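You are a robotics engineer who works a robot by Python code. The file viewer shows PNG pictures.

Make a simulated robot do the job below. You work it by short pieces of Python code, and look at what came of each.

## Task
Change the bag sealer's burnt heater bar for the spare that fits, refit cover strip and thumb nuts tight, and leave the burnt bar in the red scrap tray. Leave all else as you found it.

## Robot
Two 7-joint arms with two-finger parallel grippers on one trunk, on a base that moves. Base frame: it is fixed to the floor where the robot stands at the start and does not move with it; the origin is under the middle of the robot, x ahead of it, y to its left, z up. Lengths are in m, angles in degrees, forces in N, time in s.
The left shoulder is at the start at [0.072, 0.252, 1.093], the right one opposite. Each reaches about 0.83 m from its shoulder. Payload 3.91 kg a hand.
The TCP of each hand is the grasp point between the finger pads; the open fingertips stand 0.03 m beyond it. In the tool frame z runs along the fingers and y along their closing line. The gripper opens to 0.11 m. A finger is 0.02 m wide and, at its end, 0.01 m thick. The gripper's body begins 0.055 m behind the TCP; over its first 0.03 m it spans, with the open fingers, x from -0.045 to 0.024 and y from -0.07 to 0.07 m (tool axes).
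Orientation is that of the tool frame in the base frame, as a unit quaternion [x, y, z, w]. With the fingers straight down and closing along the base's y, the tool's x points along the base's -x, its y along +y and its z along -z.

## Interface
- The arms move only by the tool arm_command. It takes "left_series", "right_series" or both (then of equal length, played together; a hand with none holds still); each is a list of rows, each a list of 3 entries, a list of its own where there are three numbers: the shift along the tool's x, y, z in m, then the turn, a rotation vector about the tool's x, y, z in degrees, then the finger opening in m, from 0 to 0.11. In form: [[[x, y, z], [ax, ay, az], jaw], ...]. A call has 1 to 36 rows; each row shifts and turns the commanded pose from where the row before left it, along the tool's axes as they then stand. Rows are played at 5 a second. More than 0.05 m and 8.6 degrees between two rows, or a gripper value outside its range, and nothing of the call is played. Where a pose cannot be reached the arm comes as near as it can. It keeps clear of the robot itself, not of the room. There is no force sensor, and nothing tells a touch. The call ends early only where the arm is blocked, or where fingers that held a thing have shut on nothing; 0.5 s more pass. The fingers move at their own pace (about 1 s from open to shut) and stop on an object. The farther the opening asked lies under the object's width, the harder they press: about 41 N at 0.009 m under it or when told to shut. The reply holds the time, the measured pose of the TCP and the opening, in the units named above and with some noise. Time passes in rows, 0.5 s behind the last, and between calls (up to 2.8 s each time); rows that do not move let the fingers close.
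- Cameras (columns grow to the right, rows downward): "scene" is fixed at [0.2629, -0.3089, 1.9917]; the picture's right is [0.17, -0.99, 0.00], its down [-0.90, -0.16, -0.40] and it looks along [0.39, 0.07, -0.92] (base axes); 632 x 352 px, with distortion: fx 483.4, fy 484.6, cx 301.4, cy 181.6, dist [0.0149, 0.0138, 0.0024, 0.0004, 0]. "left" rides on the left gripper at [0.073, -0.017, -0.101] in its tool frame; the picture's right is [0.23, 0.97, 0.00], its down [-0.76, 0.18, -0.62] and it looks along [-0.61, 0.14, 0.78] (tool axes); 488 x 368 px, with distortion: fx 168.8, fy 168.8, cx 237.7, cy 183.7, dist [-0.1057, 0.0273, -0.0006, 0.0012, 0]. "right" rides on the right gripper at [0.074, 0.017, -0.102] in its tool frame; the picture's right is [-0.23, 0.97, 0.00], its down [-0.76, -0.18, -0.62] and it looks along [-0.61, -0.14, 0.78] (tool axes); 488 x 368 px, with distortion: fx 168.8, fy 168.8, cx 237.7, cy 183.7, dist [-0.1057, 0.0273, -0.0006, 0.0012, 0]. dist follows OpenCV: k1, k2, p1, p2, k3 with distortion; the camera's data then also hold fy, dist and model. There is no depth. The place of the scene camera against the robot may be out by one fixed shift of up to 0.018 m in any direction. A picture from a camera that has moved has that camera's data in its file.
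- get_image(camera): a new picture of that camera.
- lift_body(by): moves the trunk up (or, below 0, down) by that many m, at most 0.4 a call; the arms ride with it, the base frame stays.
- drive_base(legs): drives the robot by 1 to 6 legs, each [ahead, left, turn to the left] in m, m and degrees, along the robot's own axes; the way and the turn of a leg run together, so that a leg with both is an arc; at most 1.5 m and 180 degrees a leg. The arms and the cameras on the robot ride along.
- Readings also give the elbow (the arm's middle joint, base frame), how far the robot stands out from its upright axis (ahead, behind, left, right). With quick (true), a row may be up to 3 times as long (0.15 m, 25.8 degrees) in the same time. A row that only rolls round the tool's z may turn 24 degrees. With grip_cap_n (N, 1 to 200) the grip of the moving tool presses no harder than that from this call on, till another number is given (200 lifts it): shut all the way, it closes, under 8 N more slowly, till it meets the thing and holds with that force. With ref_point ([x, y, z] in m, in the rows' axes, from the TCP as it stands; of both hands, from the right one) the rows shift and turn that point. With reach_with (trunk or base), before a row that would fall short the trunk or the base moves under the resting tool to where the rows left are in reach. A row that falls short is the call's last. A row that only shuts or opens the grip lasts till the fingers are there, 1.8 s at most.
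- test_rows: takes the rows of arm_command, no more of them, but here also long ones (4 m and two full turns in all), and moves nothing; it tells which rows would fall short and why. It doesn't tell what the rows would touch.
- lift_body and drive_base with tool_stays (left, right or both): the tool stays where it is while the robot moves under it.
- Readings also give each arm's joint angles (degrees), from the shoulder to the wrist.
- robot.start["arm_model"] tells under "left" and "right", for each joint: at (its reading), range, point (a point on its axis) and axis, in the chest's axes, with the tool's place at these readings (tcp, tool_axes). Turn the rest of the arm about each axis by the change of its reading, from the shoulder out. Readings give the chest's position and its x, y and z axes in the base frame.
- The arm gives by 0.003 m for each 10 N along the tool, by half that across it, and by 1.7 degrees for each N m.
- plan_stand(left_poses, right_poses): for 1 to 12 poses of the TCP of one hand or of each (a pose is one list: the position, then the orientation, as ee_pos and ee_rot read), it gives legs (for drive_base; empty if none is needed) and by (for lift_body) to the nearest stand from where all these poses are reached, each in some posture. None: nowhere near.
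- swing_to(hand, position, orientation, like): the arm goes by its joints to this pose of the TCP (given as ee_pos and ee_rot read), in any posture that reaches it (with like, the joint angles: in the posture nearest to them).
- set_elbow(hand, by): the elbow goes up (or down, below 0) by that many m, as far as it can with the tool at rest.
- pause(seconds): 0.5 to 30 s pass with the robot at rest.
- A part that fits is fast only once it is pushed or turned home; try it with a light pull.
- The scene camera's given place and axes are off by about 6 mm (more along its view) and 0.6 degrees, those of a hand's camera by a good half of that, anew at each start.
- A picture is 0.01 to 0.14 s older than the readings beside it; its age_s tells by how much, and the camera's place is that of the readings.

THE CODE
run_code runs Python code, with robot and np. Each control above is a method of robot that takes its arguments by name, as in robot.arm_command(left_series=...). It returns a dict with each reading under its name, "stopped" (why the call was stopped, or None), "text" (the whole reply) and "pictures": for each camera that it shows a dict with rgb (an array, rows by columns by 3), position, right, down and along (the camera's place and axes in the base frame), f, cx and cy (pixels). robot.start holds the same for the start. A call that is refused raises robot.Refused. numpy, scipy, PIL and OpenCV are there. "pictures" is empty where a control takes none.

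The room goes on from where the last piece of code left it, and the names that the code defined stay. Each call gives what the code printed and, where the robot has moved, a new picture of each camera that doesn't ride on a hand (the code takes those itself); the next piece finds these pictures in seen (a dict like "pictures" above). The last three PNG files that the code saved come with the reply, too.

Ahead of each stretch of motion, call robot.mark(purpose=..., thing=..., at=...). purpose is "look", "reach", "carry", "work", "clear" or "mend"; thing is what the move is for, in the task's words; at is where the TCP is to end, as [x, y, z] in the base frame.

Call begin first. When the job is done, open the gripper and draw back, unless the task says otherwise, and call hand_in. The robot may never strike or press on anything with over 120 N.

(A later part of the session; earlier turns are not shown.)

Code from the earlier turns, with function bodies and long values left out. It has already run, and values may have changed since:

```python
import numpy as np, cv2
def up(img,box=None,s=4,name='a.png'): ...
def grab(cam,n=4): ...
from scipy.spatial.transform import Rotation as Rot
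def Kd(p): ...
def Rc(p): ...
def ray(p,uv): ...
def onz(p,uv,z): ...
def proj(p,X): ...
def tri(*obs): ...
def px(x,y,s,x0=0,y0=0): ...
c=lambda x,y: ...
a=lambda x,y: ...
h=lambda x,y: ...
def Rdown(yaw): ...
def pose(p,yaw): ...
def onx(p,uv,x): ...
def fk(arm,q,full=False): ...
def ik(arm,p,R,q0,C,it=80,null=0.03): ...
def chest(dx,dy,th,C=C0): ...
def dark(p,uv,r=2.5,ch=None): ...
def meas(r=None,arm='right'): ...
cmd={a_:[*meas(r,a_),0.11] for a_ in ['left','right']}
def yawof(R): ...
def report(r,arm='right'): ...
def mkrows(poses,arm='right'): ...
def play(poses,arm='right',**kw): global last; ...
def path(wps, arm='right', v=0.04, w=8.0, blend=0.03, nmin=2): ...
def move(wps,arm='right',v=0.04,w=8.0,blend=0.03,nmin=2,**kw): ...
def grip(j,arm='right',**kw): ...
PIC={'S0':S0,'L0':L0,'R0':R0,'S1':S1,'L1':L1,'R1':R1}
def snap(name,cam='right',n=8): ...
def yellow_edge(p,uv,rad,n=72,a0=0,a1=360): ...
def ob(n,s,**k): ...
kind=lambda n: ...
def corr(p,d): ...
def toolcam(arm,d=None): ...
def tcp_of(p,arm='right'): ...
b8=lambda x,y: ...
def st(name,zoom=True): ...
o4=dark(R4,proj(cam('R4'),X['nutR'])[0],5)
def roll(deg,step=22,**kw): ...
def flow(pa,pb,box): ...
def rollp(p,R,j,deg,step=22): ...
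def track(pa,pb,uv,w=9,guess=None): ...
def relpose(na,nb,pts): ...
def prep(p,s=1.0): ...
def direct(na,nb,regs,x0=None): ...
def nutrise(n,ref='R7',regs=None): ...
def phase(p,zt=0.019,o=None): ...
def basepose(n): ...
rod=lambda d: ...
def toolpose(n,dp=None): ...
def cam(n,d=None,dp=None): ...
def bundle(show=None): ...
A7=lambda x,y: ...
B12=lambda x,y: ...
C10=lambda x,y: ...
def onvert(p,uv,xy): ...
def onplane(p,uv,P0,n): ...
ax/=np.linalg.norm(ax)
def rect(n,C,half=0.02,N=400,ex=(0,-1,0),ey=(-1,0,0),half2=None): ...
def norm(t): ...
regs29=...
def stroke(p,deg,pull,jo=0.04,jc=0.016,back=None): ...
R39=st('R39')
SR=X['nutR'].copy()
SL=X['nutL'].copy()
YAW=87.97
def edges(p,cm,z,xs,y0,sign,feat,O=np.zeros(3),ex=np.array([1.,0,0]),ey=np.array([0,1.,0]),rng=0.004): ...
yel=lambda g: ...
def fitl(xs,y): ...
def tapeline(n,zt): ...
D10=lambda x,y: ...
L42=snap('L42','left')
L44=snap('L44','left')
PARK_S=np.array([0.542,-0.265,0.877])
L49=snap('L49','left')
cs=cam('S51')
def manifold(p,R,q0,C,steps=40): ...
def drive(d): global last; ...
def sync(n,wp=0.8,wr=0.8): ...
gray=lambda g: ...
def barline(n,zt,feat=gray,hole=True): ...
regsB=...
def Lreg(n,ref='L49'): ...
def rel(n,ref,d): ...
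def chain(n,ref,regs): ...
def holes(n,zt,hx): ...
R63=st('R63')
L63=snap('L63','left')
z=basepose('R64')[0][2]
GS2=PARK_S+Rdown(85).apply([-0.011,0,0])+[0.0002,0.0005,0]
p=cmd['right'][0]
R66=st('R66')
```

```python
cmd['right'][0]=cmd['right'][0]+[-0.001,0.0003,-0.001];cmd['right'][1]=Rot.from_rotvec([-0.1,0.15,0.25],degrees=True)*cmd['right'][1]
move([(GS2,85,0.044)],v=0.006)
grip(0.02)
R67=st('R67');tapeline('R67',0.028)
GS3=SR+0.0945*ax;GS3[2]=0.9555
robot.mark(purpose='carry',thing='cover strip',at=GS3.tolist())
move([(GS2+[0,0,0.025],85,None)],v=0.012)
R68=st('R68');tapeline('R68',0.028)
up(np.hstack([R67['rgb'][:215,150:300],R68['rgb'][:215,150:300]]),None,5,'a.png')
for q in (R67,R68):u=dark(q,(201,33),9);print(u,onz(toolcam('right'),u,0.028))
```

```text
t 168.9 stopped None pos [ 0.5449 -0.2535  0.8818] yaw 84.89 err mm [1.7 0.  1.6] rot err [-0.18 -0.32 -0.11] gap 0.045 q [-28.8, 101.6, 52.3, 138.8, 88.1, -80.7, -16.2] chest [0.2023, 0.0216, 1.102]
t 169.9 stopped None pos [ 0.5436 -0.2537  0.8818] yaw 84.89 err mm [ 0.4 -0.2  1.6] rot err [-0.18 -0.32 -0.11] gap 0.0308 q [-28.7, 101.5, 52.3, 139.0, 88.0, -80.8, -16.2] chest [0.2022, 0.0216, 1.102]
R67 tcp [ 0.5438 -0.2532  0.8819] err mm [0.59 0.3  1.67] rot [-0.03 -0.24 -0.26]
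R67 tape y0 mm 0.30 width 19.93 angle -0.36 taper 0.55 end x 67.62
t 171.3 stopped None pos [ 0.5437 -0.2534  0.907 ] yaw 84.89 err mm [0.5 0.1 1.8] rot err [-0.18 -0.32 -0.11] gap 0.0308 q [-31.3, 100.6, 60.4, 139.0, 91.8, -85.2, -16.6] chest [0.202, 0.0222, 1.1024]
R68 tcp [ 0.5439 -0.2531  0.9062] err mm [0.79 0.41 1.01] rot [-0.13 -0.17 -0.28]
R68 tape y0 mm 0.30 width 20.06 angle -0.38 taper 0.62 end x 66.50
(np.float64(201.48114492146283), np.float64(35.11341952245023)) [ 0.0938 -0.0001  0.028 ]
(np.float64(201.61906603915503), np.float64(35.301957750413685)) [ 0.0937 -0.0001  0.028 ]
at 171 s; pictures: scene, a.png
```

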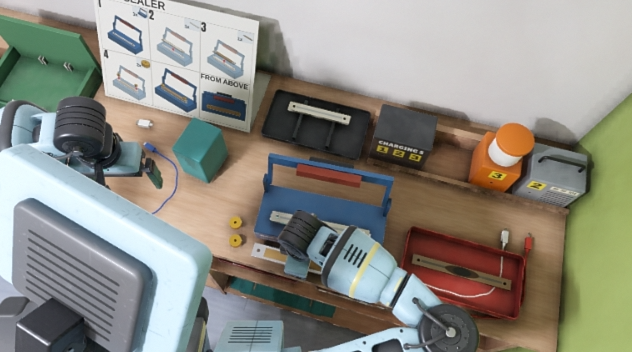

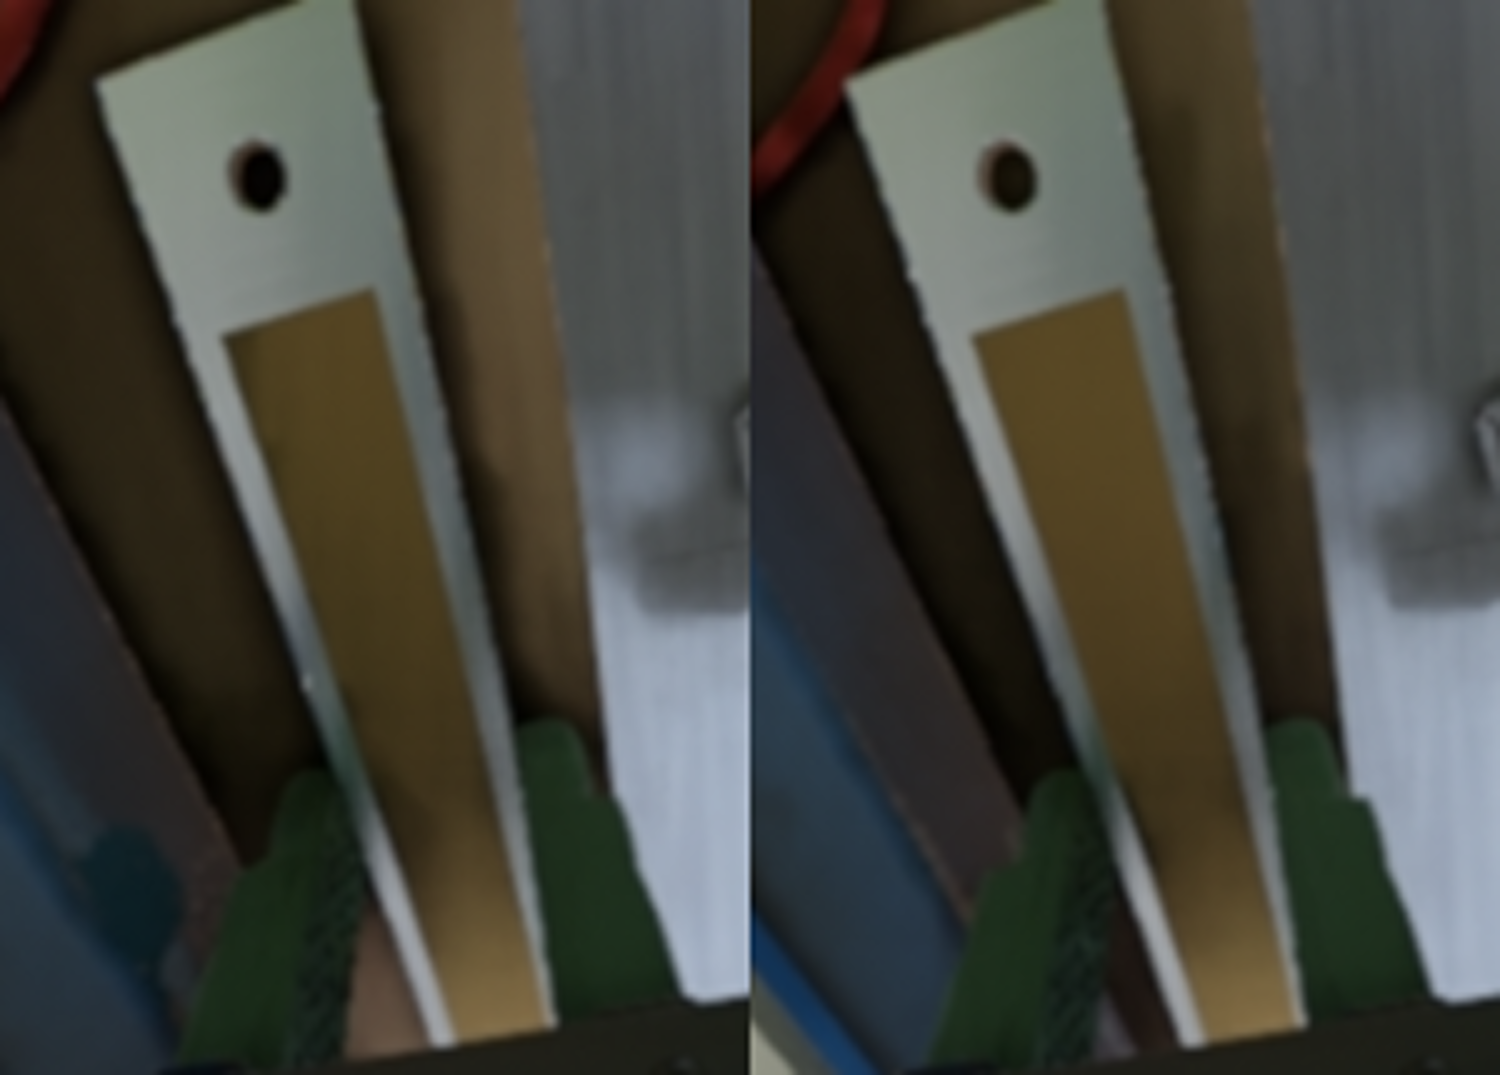

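```python
cmd['right'][0]=cmd['right'][0]+[0.0005,0.0003,0.0008];cmd['right'][1]=Rot.from_rotvec([0,-0.15,0],degrees=True)*cmd['right'][1]
GS3=SR+0.0937*ax;GS3[2]=0.9565
move([([GS2[0],GS2[1]-0.005,0.997],86,None),(GS3+[0,0,0.042],YAW,None),(GS3+[0,0,0.024],YAW,None)],v=0.028,blend=0.02)
R69=st('R69');tapeline('R69',0.029);L69=snap('L69','left');S69=snap('S69','scene')
up(R69['rgb'],(150,0,330,215),5,'a.png');up(np.vstack([L44['rgb'][45:100,20:130],L69['rgb'][45:100,20:130]]),None,10,'c.png')
print(chain('R69','R62',regsB));P,R=toolpose('R69')
print((P+R@[0.0938,-0.0003,0.029]-SR)*1000,(P+R@[0.0938-0.2,0.0008,0.029]-SL)*1000)
d=Lreg('L69');rel('L69','L49',d[0]);u=dark(L69,proj(cam('L69'),[SL[0],SL[1],0.95])[0],3.2);print(d,(onvert(cam('L69'),u,SL)-SL)*1000)
u=dark(S69,proj(cs,[SL[0],SL[1],0.9515])[0],2.2);print((onz(cs,u,0.9515)-SL)*1000)
```

```text
t 173.5 stopped None pos [ 0.6232 -0.2884  0.9812] yaw 88.06 err mm [-0.2 -1.2  0.7] rot err [0.09 0.24 0.09] gap 0.0308 q [-22.9, 105.6, 62.6, 119.4, 102.5, -92.7, -35.0] chest [0.2019, 0.0222, 1.1024]
R69 tcp [ 0.6232 -0.2868  0.981 ] err mm [-0.24  0.34  0.53] rot [ 0.2   0.37 -0.01]
R69 tape y0 mm 0.11 width 20.33 angle -0.34 taper 0.99 end x 67.64
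(array([ 0.43, 11.68,  2.83, -0.15,  0.31, -0.1 ]), 0.071)
[ 0.0855  1.6573 10.226 ] [-0.8664  1.425  10.8952]
(array([-0.96, -0.17,  0.25,  0.01, -0.04,  0.02]), 0.029) [-1.1196 -0.589   7.5598]
[-1.1556  0.705   8.9555]
at 174 s; pictures: scene, a.png, c.png
```

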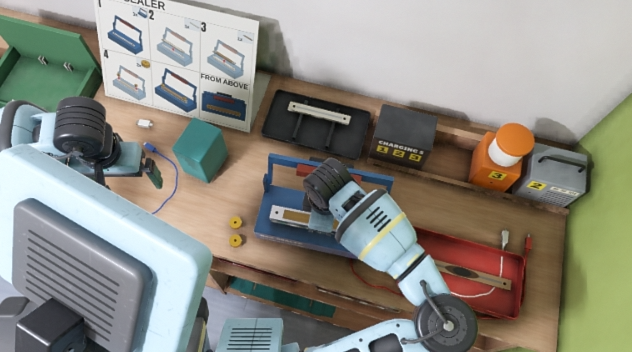

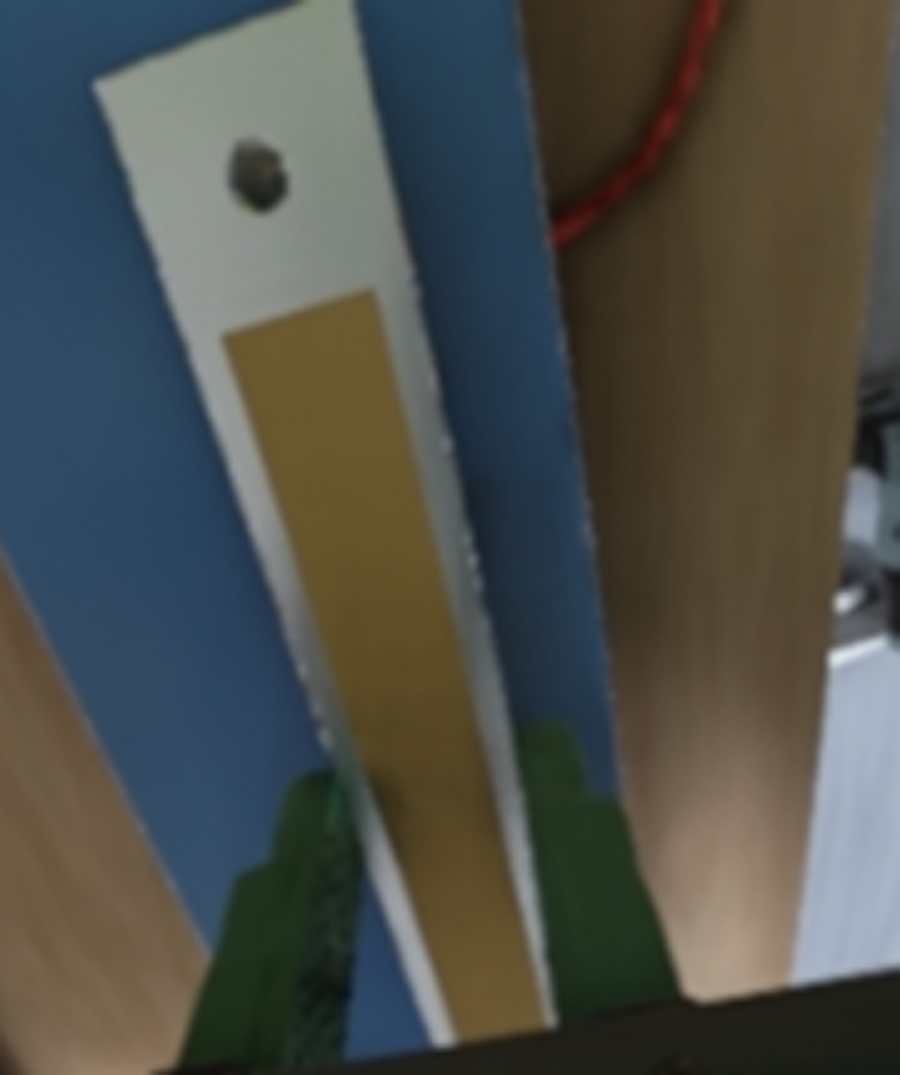

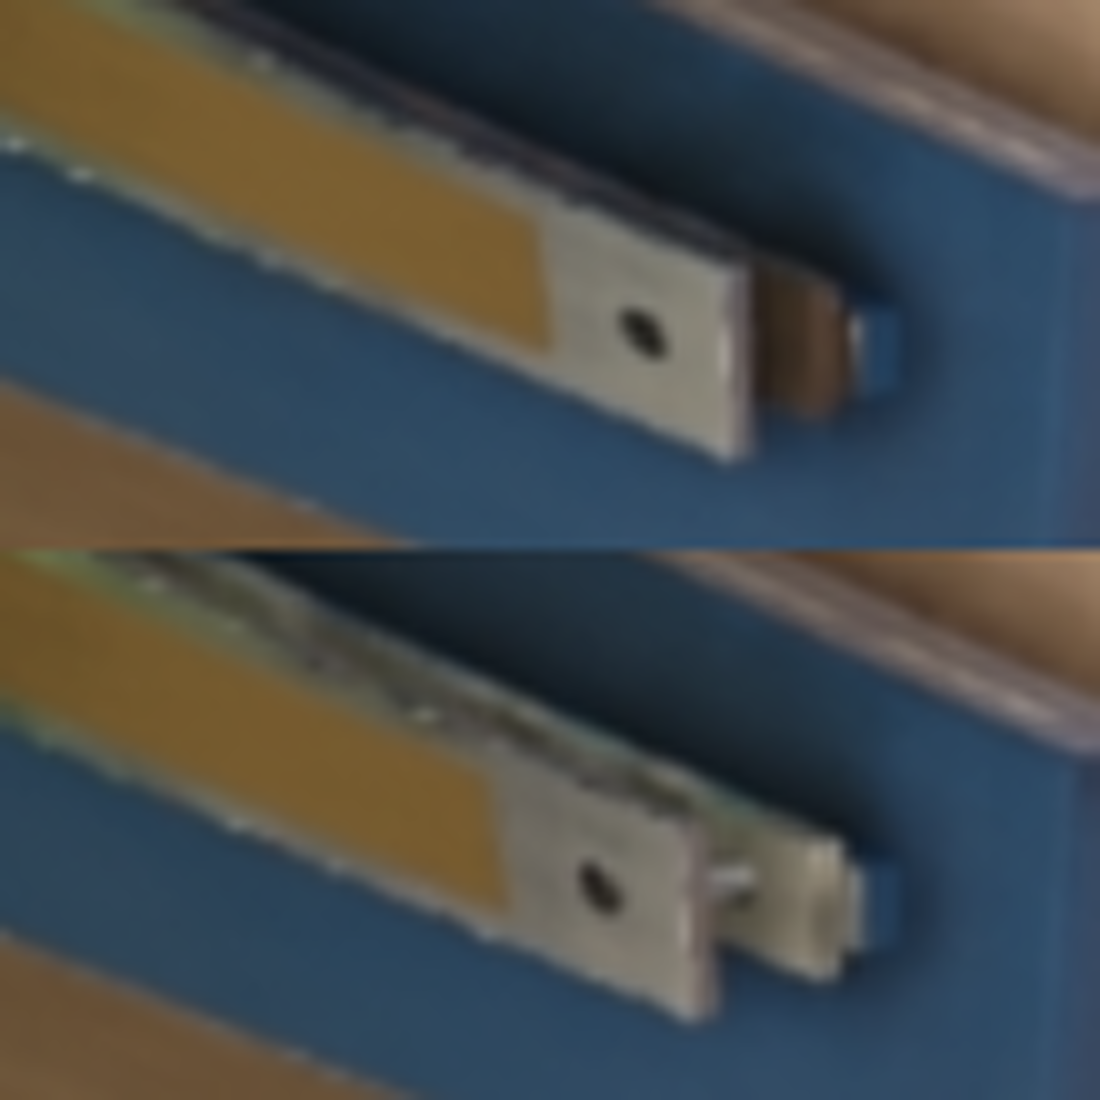

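```python
p=cmd['right'][0]+[0.0002,-0.0003,0]
move([([p[0],p[1],0.976],YAW-0.2,None),([p[0],p[1],0.9635],None,None)],v=0.004,blend=0.002)
R70=st('R70');tapeline('R70',0.029);L70=snap('L70','left')
up(R70['rgb'],(150,0,330,215),5,'a.png');up(L70['rgb'][45:100,20:130],None,10,'c.png')
```

```text
t 175.0 stopped None pos [ 0.6234 -0.2879  0.9654] yaw 87.73 err mm [-0.2 -0.4  1.9] rot err [ 0.17  0.16 -0.04] gap 0.0308 q [-24.1, 105.0, 61.1, 120.3, 100.5, -90.5, -34.7] chest [0.202, 0.0222, 1.1024]
R70 tcp [ 0.6235 -0.287   0.9651] err mm [-0.13  0.5   1.63] rot [ 0.13  0.12 -0.17]
R70 tape y0 mm 0.10 width 20.34 angle -0.36 taper 1.10 end x 66.64
at 175 s; pictures: scene, a.png, c.png
```

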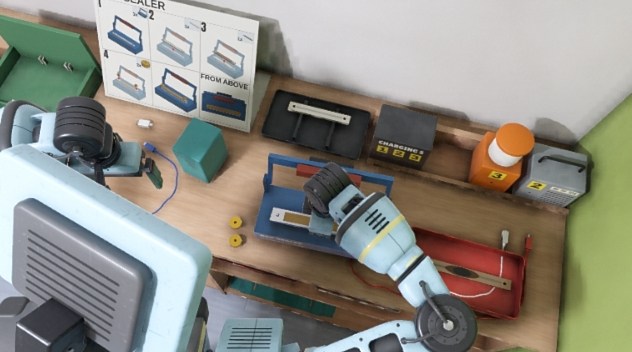

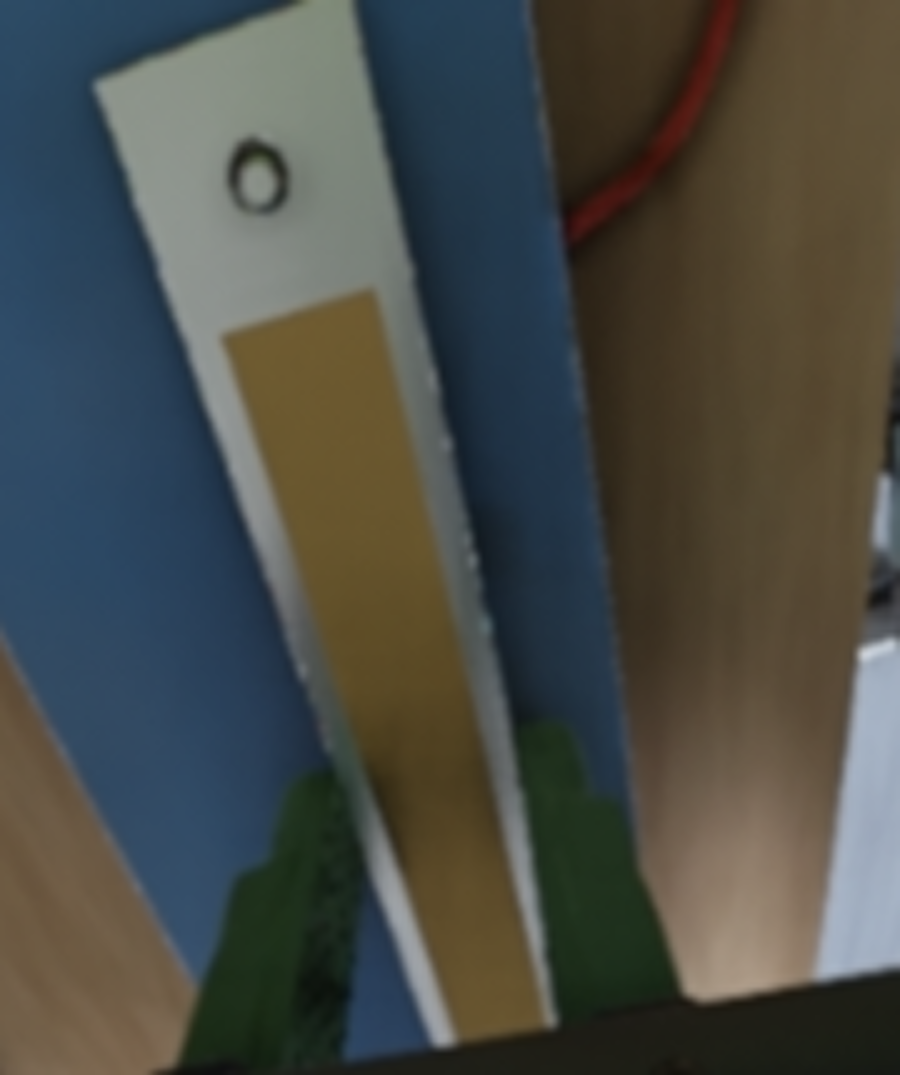

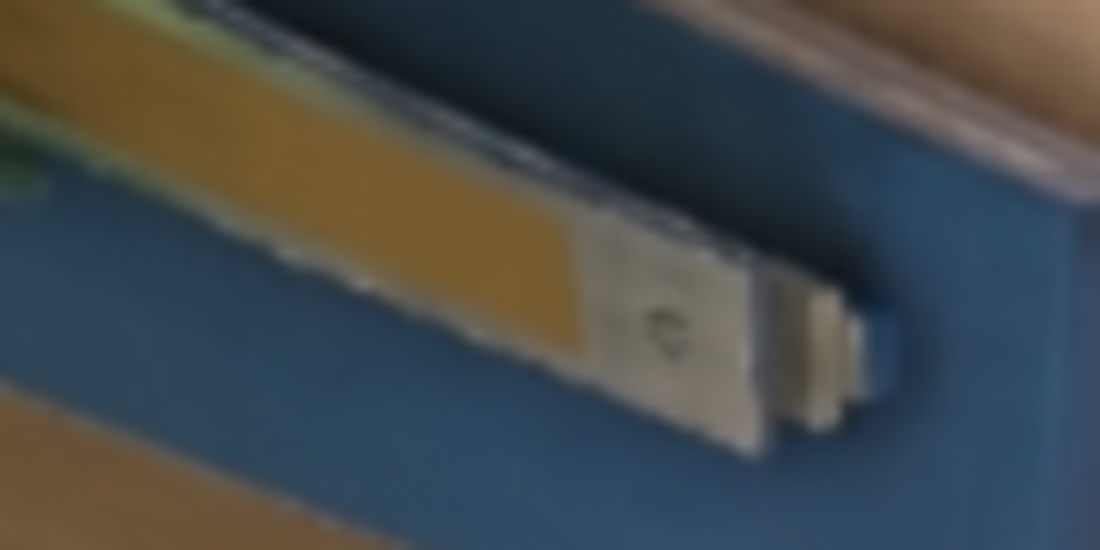

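```python
move([([p[0],p[1],0.9532],None,None)],v=0.004)
R71=st('R71');tapeline('R71',0.029);z=basepose('R71')[0][2];assert z<0.9585
robot.mark(purpose='clear',thing='cover strip',at=[p[0],p[1],0.99])
grip(0.046)
R72=st('R72');L72=snap('L72','left')
up(R72['rgb'],(150,0,330,215),5,'a.png');up(np.vstack([L42['rgb'][45:100,20:130],L72['rgb'][45:100,20:130]]),None,10,'c.png')
sync('R72',0.6,0.5)
PL=onz(cam('R39'),dark(R39,o4,5),0.8616);print(PL);PL[2]=0.8818
robot.mark(purpose='reach',thing='left thumb nut',at=PL.tolist())
move([([p[0],p[1]+0.005,0.992],YAW,None),([0.617,-0.085,0.988],60,None),(PL+[0,0,0.02],55,0.044)],blend=0.025)
R73=st('R73');u=dark(R73,proj(cam('R73'),[PL[0],PL[1],0.8616])[0],4.5);print(u,onz(cam('R73'),u,0.8616));up(R73['rgb'],None,3,'b.png')
```

```text
t 176.3 stopped None pos [ 0.6244 -0.2868  0.9566] yaw 87.73 err mm [0.8 0.7 3.4] rot err [ 0.08 -0.08 -0.04] gap 0.0308 q [-24.8, 104.9, 60.3, 120.5, 99.5, -89.3, -34.6] chest [0.2017, 0.0224, 1.1025]
R71 tcp [ 0.6243 -0.288   0.9559] err mm [ 0.67 -0.57  2.66] rot [ 0.09 -0.1  -0.17]
R71 tape y0 mm 0.07 width 20.38 angle -0.33 taper 1.16 end x 65.67
t 176.8 stopped None pos [ 0.6241 -0.2881  0.9547] yaw 87.73 err mm [ 0.5 -0.6  1.5] rot err [ 0.08 -0.08 -0.04] gap 0.0459 q [-25.0, 104.9, 60.1, 120.7, 99.2, -89.0, -34.5] chest [0.2023, 0.0222, 1.1024]
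R72 tcp [ 0.6241 -0.2862  0.9538] err mm [0.5  1.28 0.59] rot [ 0.06 -0.02 -0.16]
[ 0.6156 -0.0756  0.8616]
t 179.2 stopped None pos [ 0.6158 -0.076   0.903 ] yaw 54.87 err mm [ 0.2 -0.4  1.2] rot err [ 0.3   0.41 -0.13] gap 0.0459 q [-35.3, 141.7, 60.8, 117.6, 101.7, -69.5, 27.5] chest [0.2024, 0.0225, 1.1026]
R73 tcp [ 0.6162 -0.0758  0.9021] err mm [ 0.63 -0.19  0.28] rot [ 0.28  0.38 -0.24]
(np.float64(238.75325504839583), np.float64(154.17795902323982)) [ 0.6143 -0.0746  0.8616]
at 179 s; pictures: scene, a.png, c.png, b.png
```

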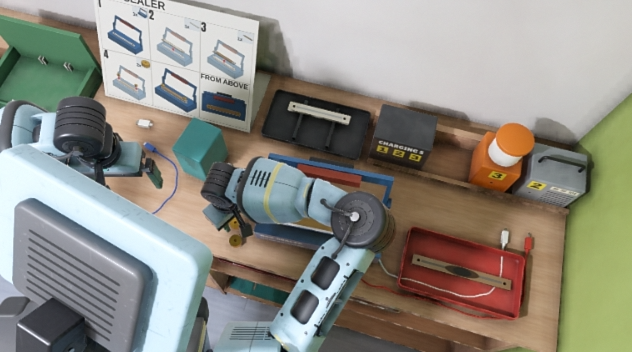

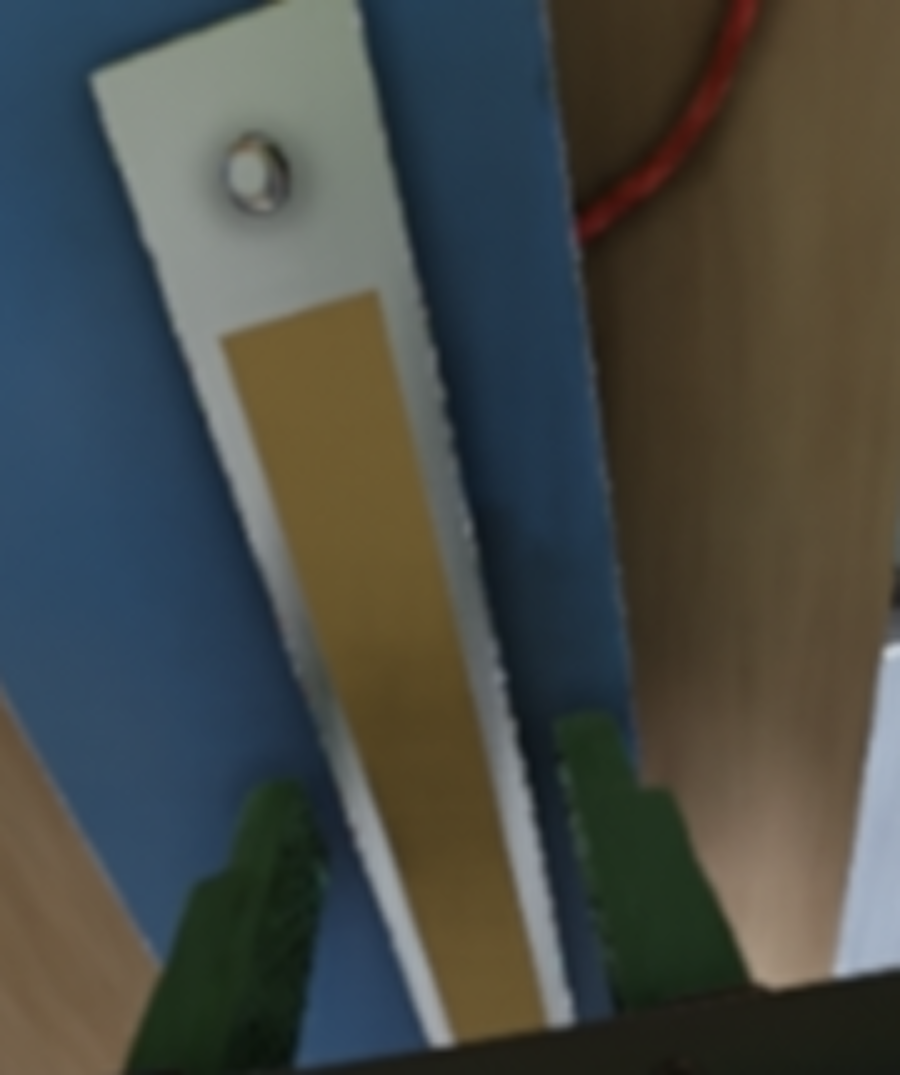

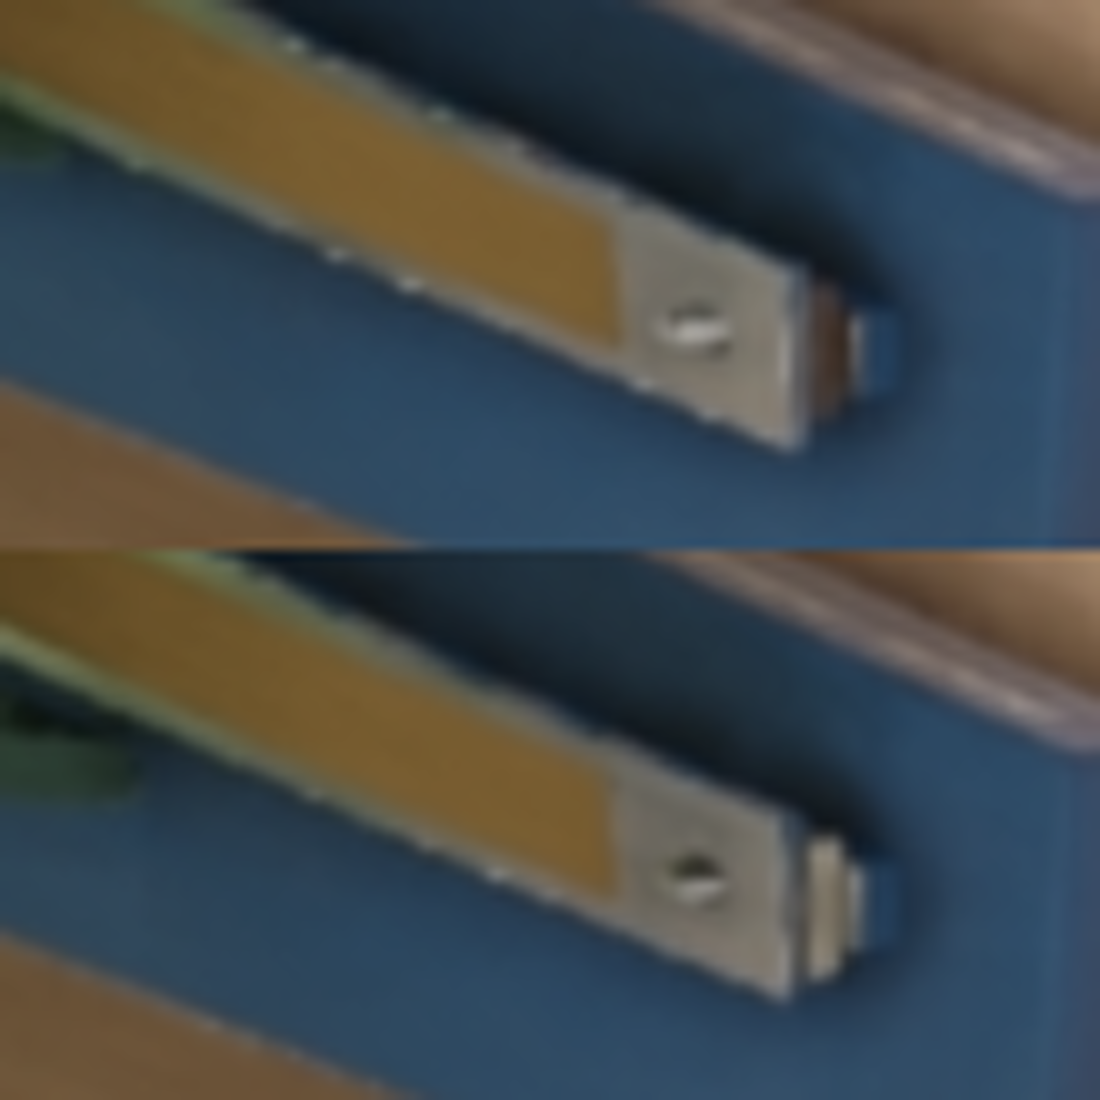

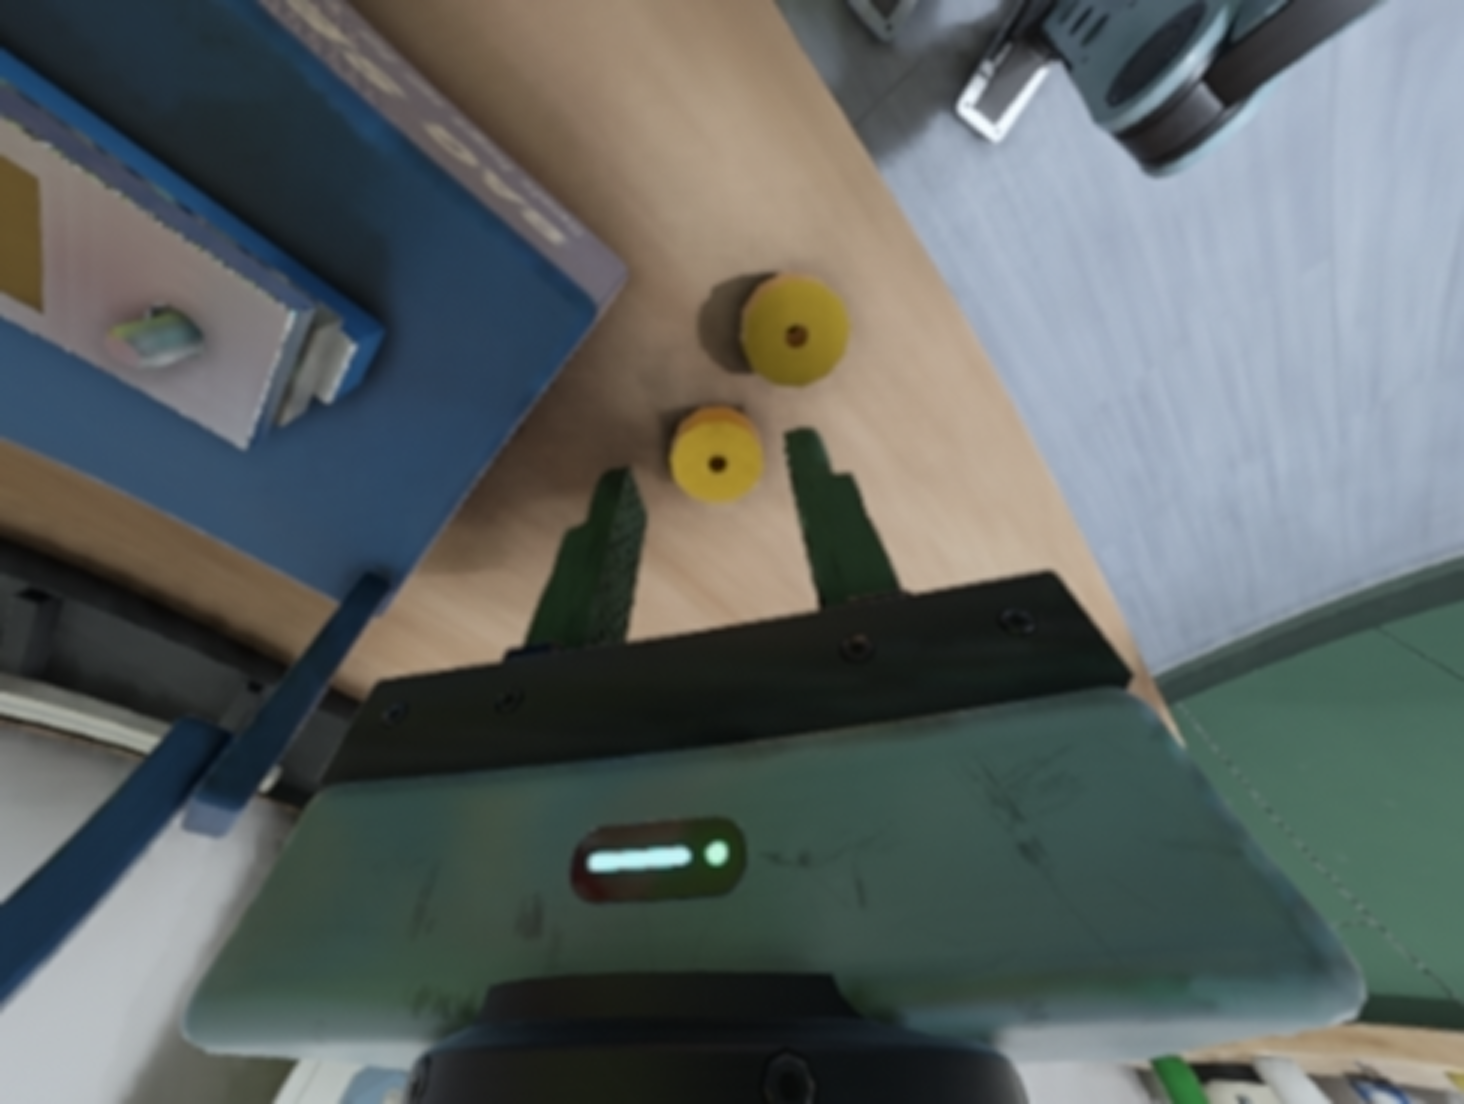

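```python
cmd['right'][0]=cmd['right'][0]+[0.0007,-0.0005,0.0005];cmd['right'][1]=Rot.from_rotvec([0.2,0.2,-0.1],degrees=True)*cmd['right'][1]
PL=np.array([0.615,-0.0752,0.8815])
move([(PL,55,0.044)],v=0.01)
R74=st('R74');print(dark(R74,o4,5))
grip(0.014)
R75=st('R75');u=dark(R75,o4,5);print(u,onz(toolcam('right'),u,basepose('R75')[0][2]-0.8616));up(R75['rgb'],(165,110,330,220),8,'a.png')
regs39=[([(730,280),(870,280),(870,420),(730,420)],.8616),([(10,250),(200,340),(140,520),(10,470)],.926),([(830,5),(1400,5),(1200,190),(980,150)],.2),([(380,40),(620,280),(560,360),(340,70)],.87),([(1170,680),(1450,560),(1450,700),(1200,720)],0.),([(200,300),(320,360),(260,460)],.903),([(40,900),(320,620),(345,650),(110,970)],.93)]
print(direct('R39','R75',regs39,np.r_[0,0,1.7,0,0,0]))
```

```text
t 180.5 stopped None pos [ 0.615  -0.0756  0.8822] yaw 54.92 err mm [ 0.  -0.4  0.7] rot err [ 0.   -0.26 -0.08] gap 0.0459 q [-39.2, 141.7, 61.8, 118.1, 97.4, -69.5, 29.6] chest [0.2024, 0.0226, 1.1023]
R74 tcp [ 0.6147 -0.0745  0.8812] err mm [-0.32  0.7  -0.25] rot [-0.07 -0.21 -0.15]
(np.float64(236.52251166992923), np.float64(166.53219896601917))
t 181.0 stopped None pos [ 0.6151 -0.0756  0.8823] yaw 54.92 err mm [ 0.1 -0.4  0.8] rot err [-0.1  -0.31 -0.08] gap 0.0271 q [-39.2, 141.8, 61.8, 118.1, 97.4, -69.5, 29.6] chest [0.2024, 0.0226, 1.1023]
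R75 tcp [ 0.6148 -0.0745  0.8813] err mm [-0.18  0.69 -0.24] rot [-0.07 -0.23 -0.16]
(np.float64(236.92380384421307), np.float64(166.31019771549154)) [-0.0002 -0.0001  0.0202]
(array([-0.47,  0.15,  1.31, -0.03, -0.11, -0.08]), 0.049)
at 181 s; pictures: scene, a.png
```

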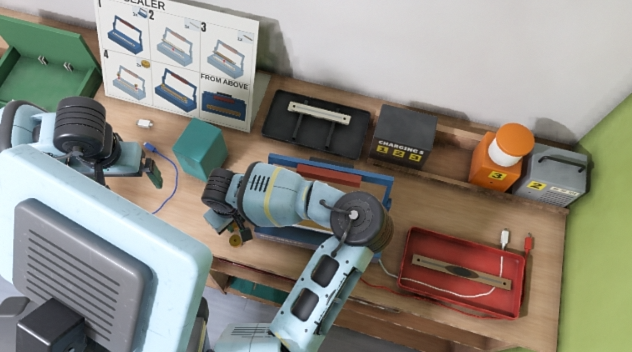

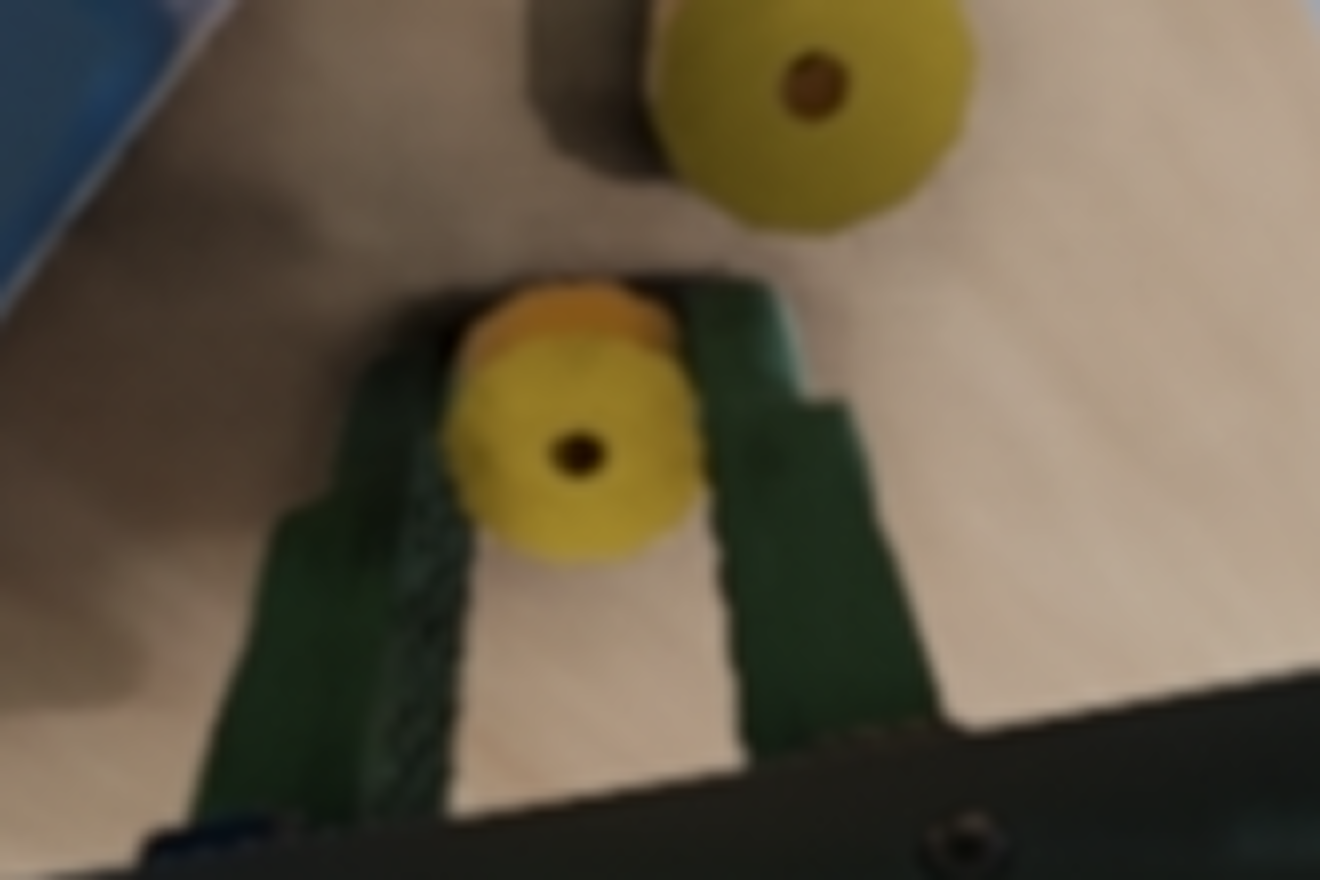

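```python
NL2=np.array([0.627,-0.1806,0.967])
robot.mark(purpose='carry',thing='left thumb nut',at=NL2.tolist())
move([([0.615,-0.078,0.985],75,None),(NL2+[-0.002,0.008,0.026],125,None),(NL2+[0,0,0.010],140,None)],blend=0.022)
R76=st('R76');print(dark(R76,o4,5));L76=snap('L76','left')
regsL=[([(610,10),(670,10),(480,360),(430,350)],.899),([(490,410),(620,480),(600,510),(480,440)],.899),([(665,555),(725,555),(725,610),(665,610)],.8616),([(920,470),(1300,180),(1450,200),(1450,420),(1290,440)],0.),([(1100,10),(1240,10),(830,410),(760,400)],.9275)]
def nutxy(n,zt):
    P,R=toolpose(n);return P+R@onz(toolcam('right'),dark(PIC[n],o4,5),zt)
for ref,zt in [('R34',0.0175),('R37',0.0172)]:
    d=chain('R76',ref,regsL);print(ref,d,(nutxy('R76',0.020)-nutxy(ref,zt))*1000)
for n,z in [('L7',0.951),('L8',0.967),('L76',0.957)]:
    d=Lreg(n);rel(n,'L49',d[0]);u=dark(PIC[n],proj(cam(n),[SL[0],SL[1],z])[0],3.2);print(n,d,(onvert(cam(n),u,SL)-SL)*1000)
up(R76['rgb'],(165,110,330,220),8,'a.png');up(L76['rgb'],(40,30,160,120),10,'b.png')
```

```text
t 183.9 stopped None pos [ 0.6265 -0.1804  0.9775] yaw 140.01 err mm [-0.5  0.2  0.5] rot err [-0.26 -0.39  0.01] gap 0.0268 q [-31.7, 121.8, 70.5, 120.1, 104.3, -87.0, -71.0] chest [0.2024, 0.0225, 1.1024]
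R76 tcp [ 0.6271 -0.1805  0.9767] err mm [ 0.07  0.09 -0.26] rot [-0.19 -0.2  -0.06]
(np.float64(236.97909346961293), np.float64(166.32016028339964))
R34 (array([-1.39,  0.6 , 12.8 , -0.33, -0.46, -0.27]), 0.037) [-1.6005  0.767  10.2999]
R37 (array([-1.11, -0.99, -6.35, -0.21, -0.28,  5.96]), 0.068) [-1.3777 -0.7297 -9.1512]
L7 (array([ 0.12, -0.02, -0.08, -0.  ,  0.01, -0.  ]), 0.026) [-0.2348 -0.1234  6.1281]
L8 (array([ 0.13, -0.02, -0.08, -0.  ,  0.01, -0.  ]), 0.026) [-0.2437 -0.1281 22.462 ]
L76 (array([-0.78, -0.14,  0.22, -0.  , -0.03,  0.03]), 0.037) [-0.7902 -0.4164 12.1754]
at 184 s; pictures: scene, a.png, b.png
```

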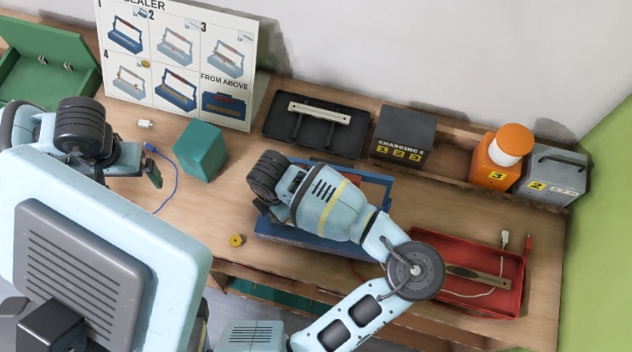

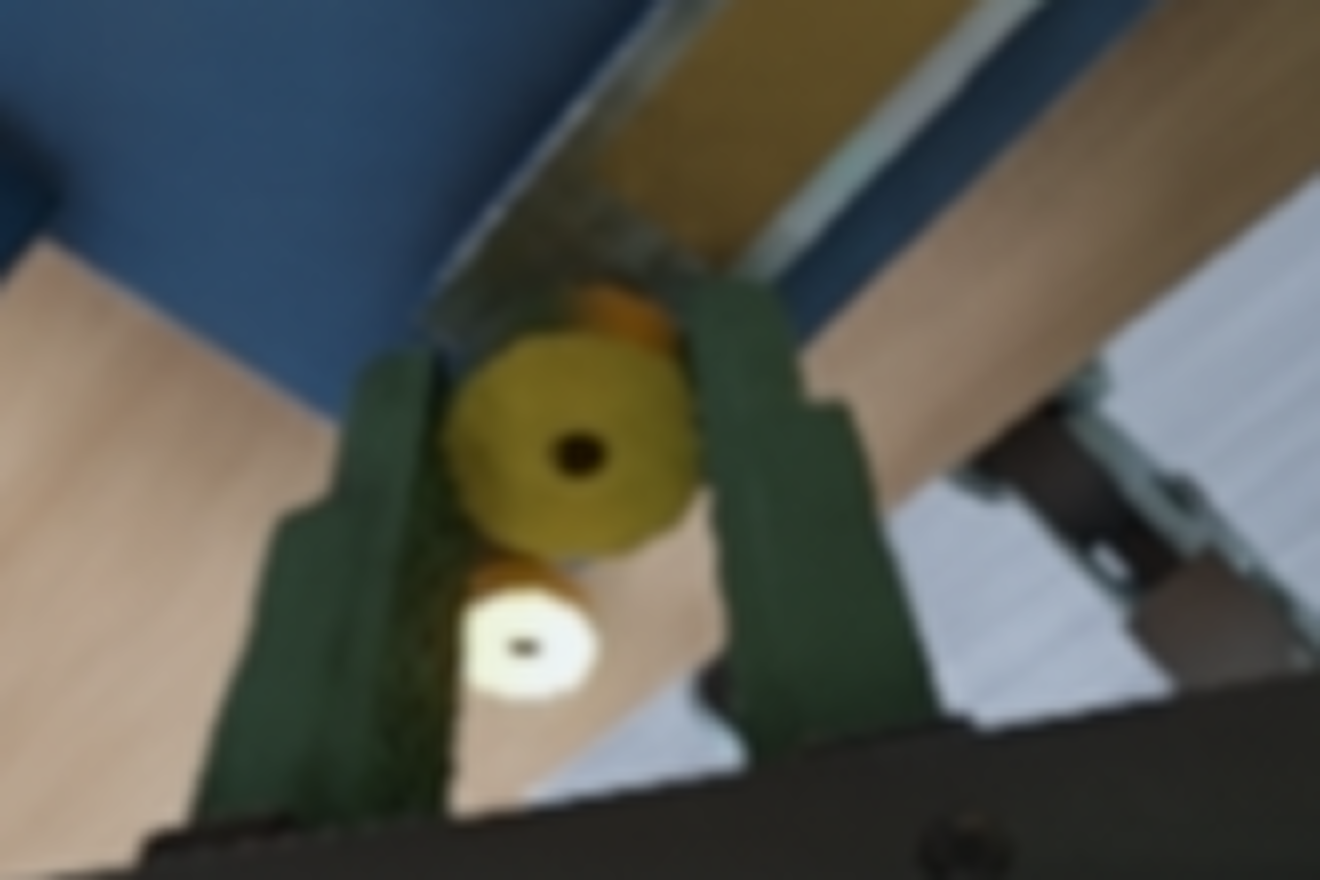

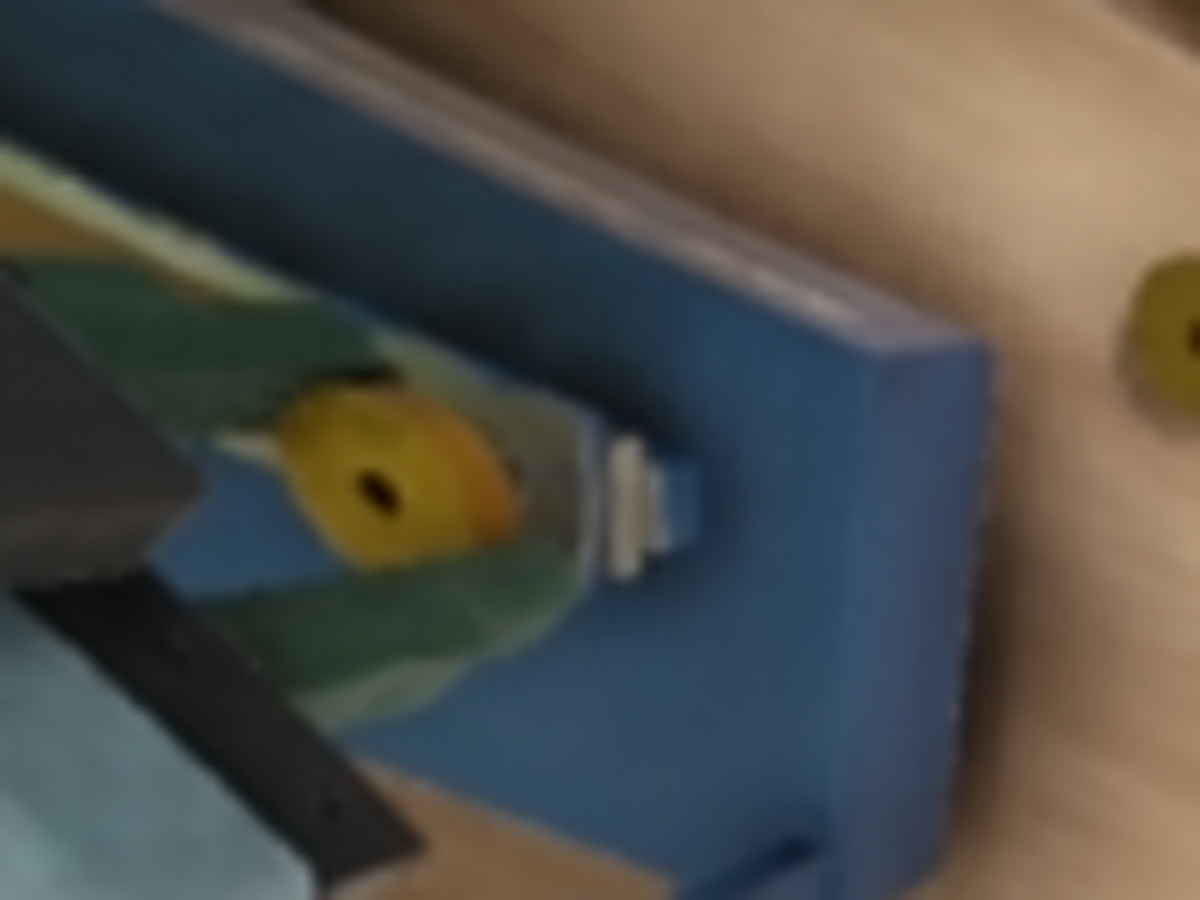

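```python
cmd['right'][0]=cmd['right'][0]+[-0.0006,0,0];cmd['right'][1]=Rot.from_rotvec([-0.12,-0.2,0],degrees=True)*cmd['right'][1]
move([(NL2+[0,0,0.006],140,None),(NL2+[0,0,-0.0018],140,None)],v=0.003,blend=0.002)
R77=st('R77');print(dark(R77,o4,5),nutrise('R77','R29',regs29));L77=snap('L77','left')
def Lz(n):
    d=Lreg(n);rel(n,'L49',d[0]);u=dark(PIC[n],proj(cam(n),[SL[0],SL[1],0.944])[0],3.2);return (onvert(cam(n),u,SL)-SL)*1000+[0.28,0.15,1.53]
print(Lz('L77'))
up(R77['rgb'],(165,110,330,220),8,'a.png')
```

```text
t 185.2 stopped None pos [ 0.6273 -0.1802  0.9668] yaw 139.87 err mm [0.3 0.4 1.6] rot err [-0.18  0.19 -0.13] gap 0.0268 q [-34.2, 121.6, 71.5, 119.9, 103.1, -86.9, -70.9] chest [0.2024, 0.0224, 1.1021]
R77 tcp [ 0.6281 -0.1807  0.9654] err mm [ 1.06 -0.06  0.19] rot [-0.27  0.22 -0.18]
(np.float64(236.91070346534335), np.float64(166.22894355821177)) (np.float64(5.0), np.float64(3.86), 0.044)
[0.2809 0.1505 3.8217]
at 185 s; pictures: scene, a.png
```

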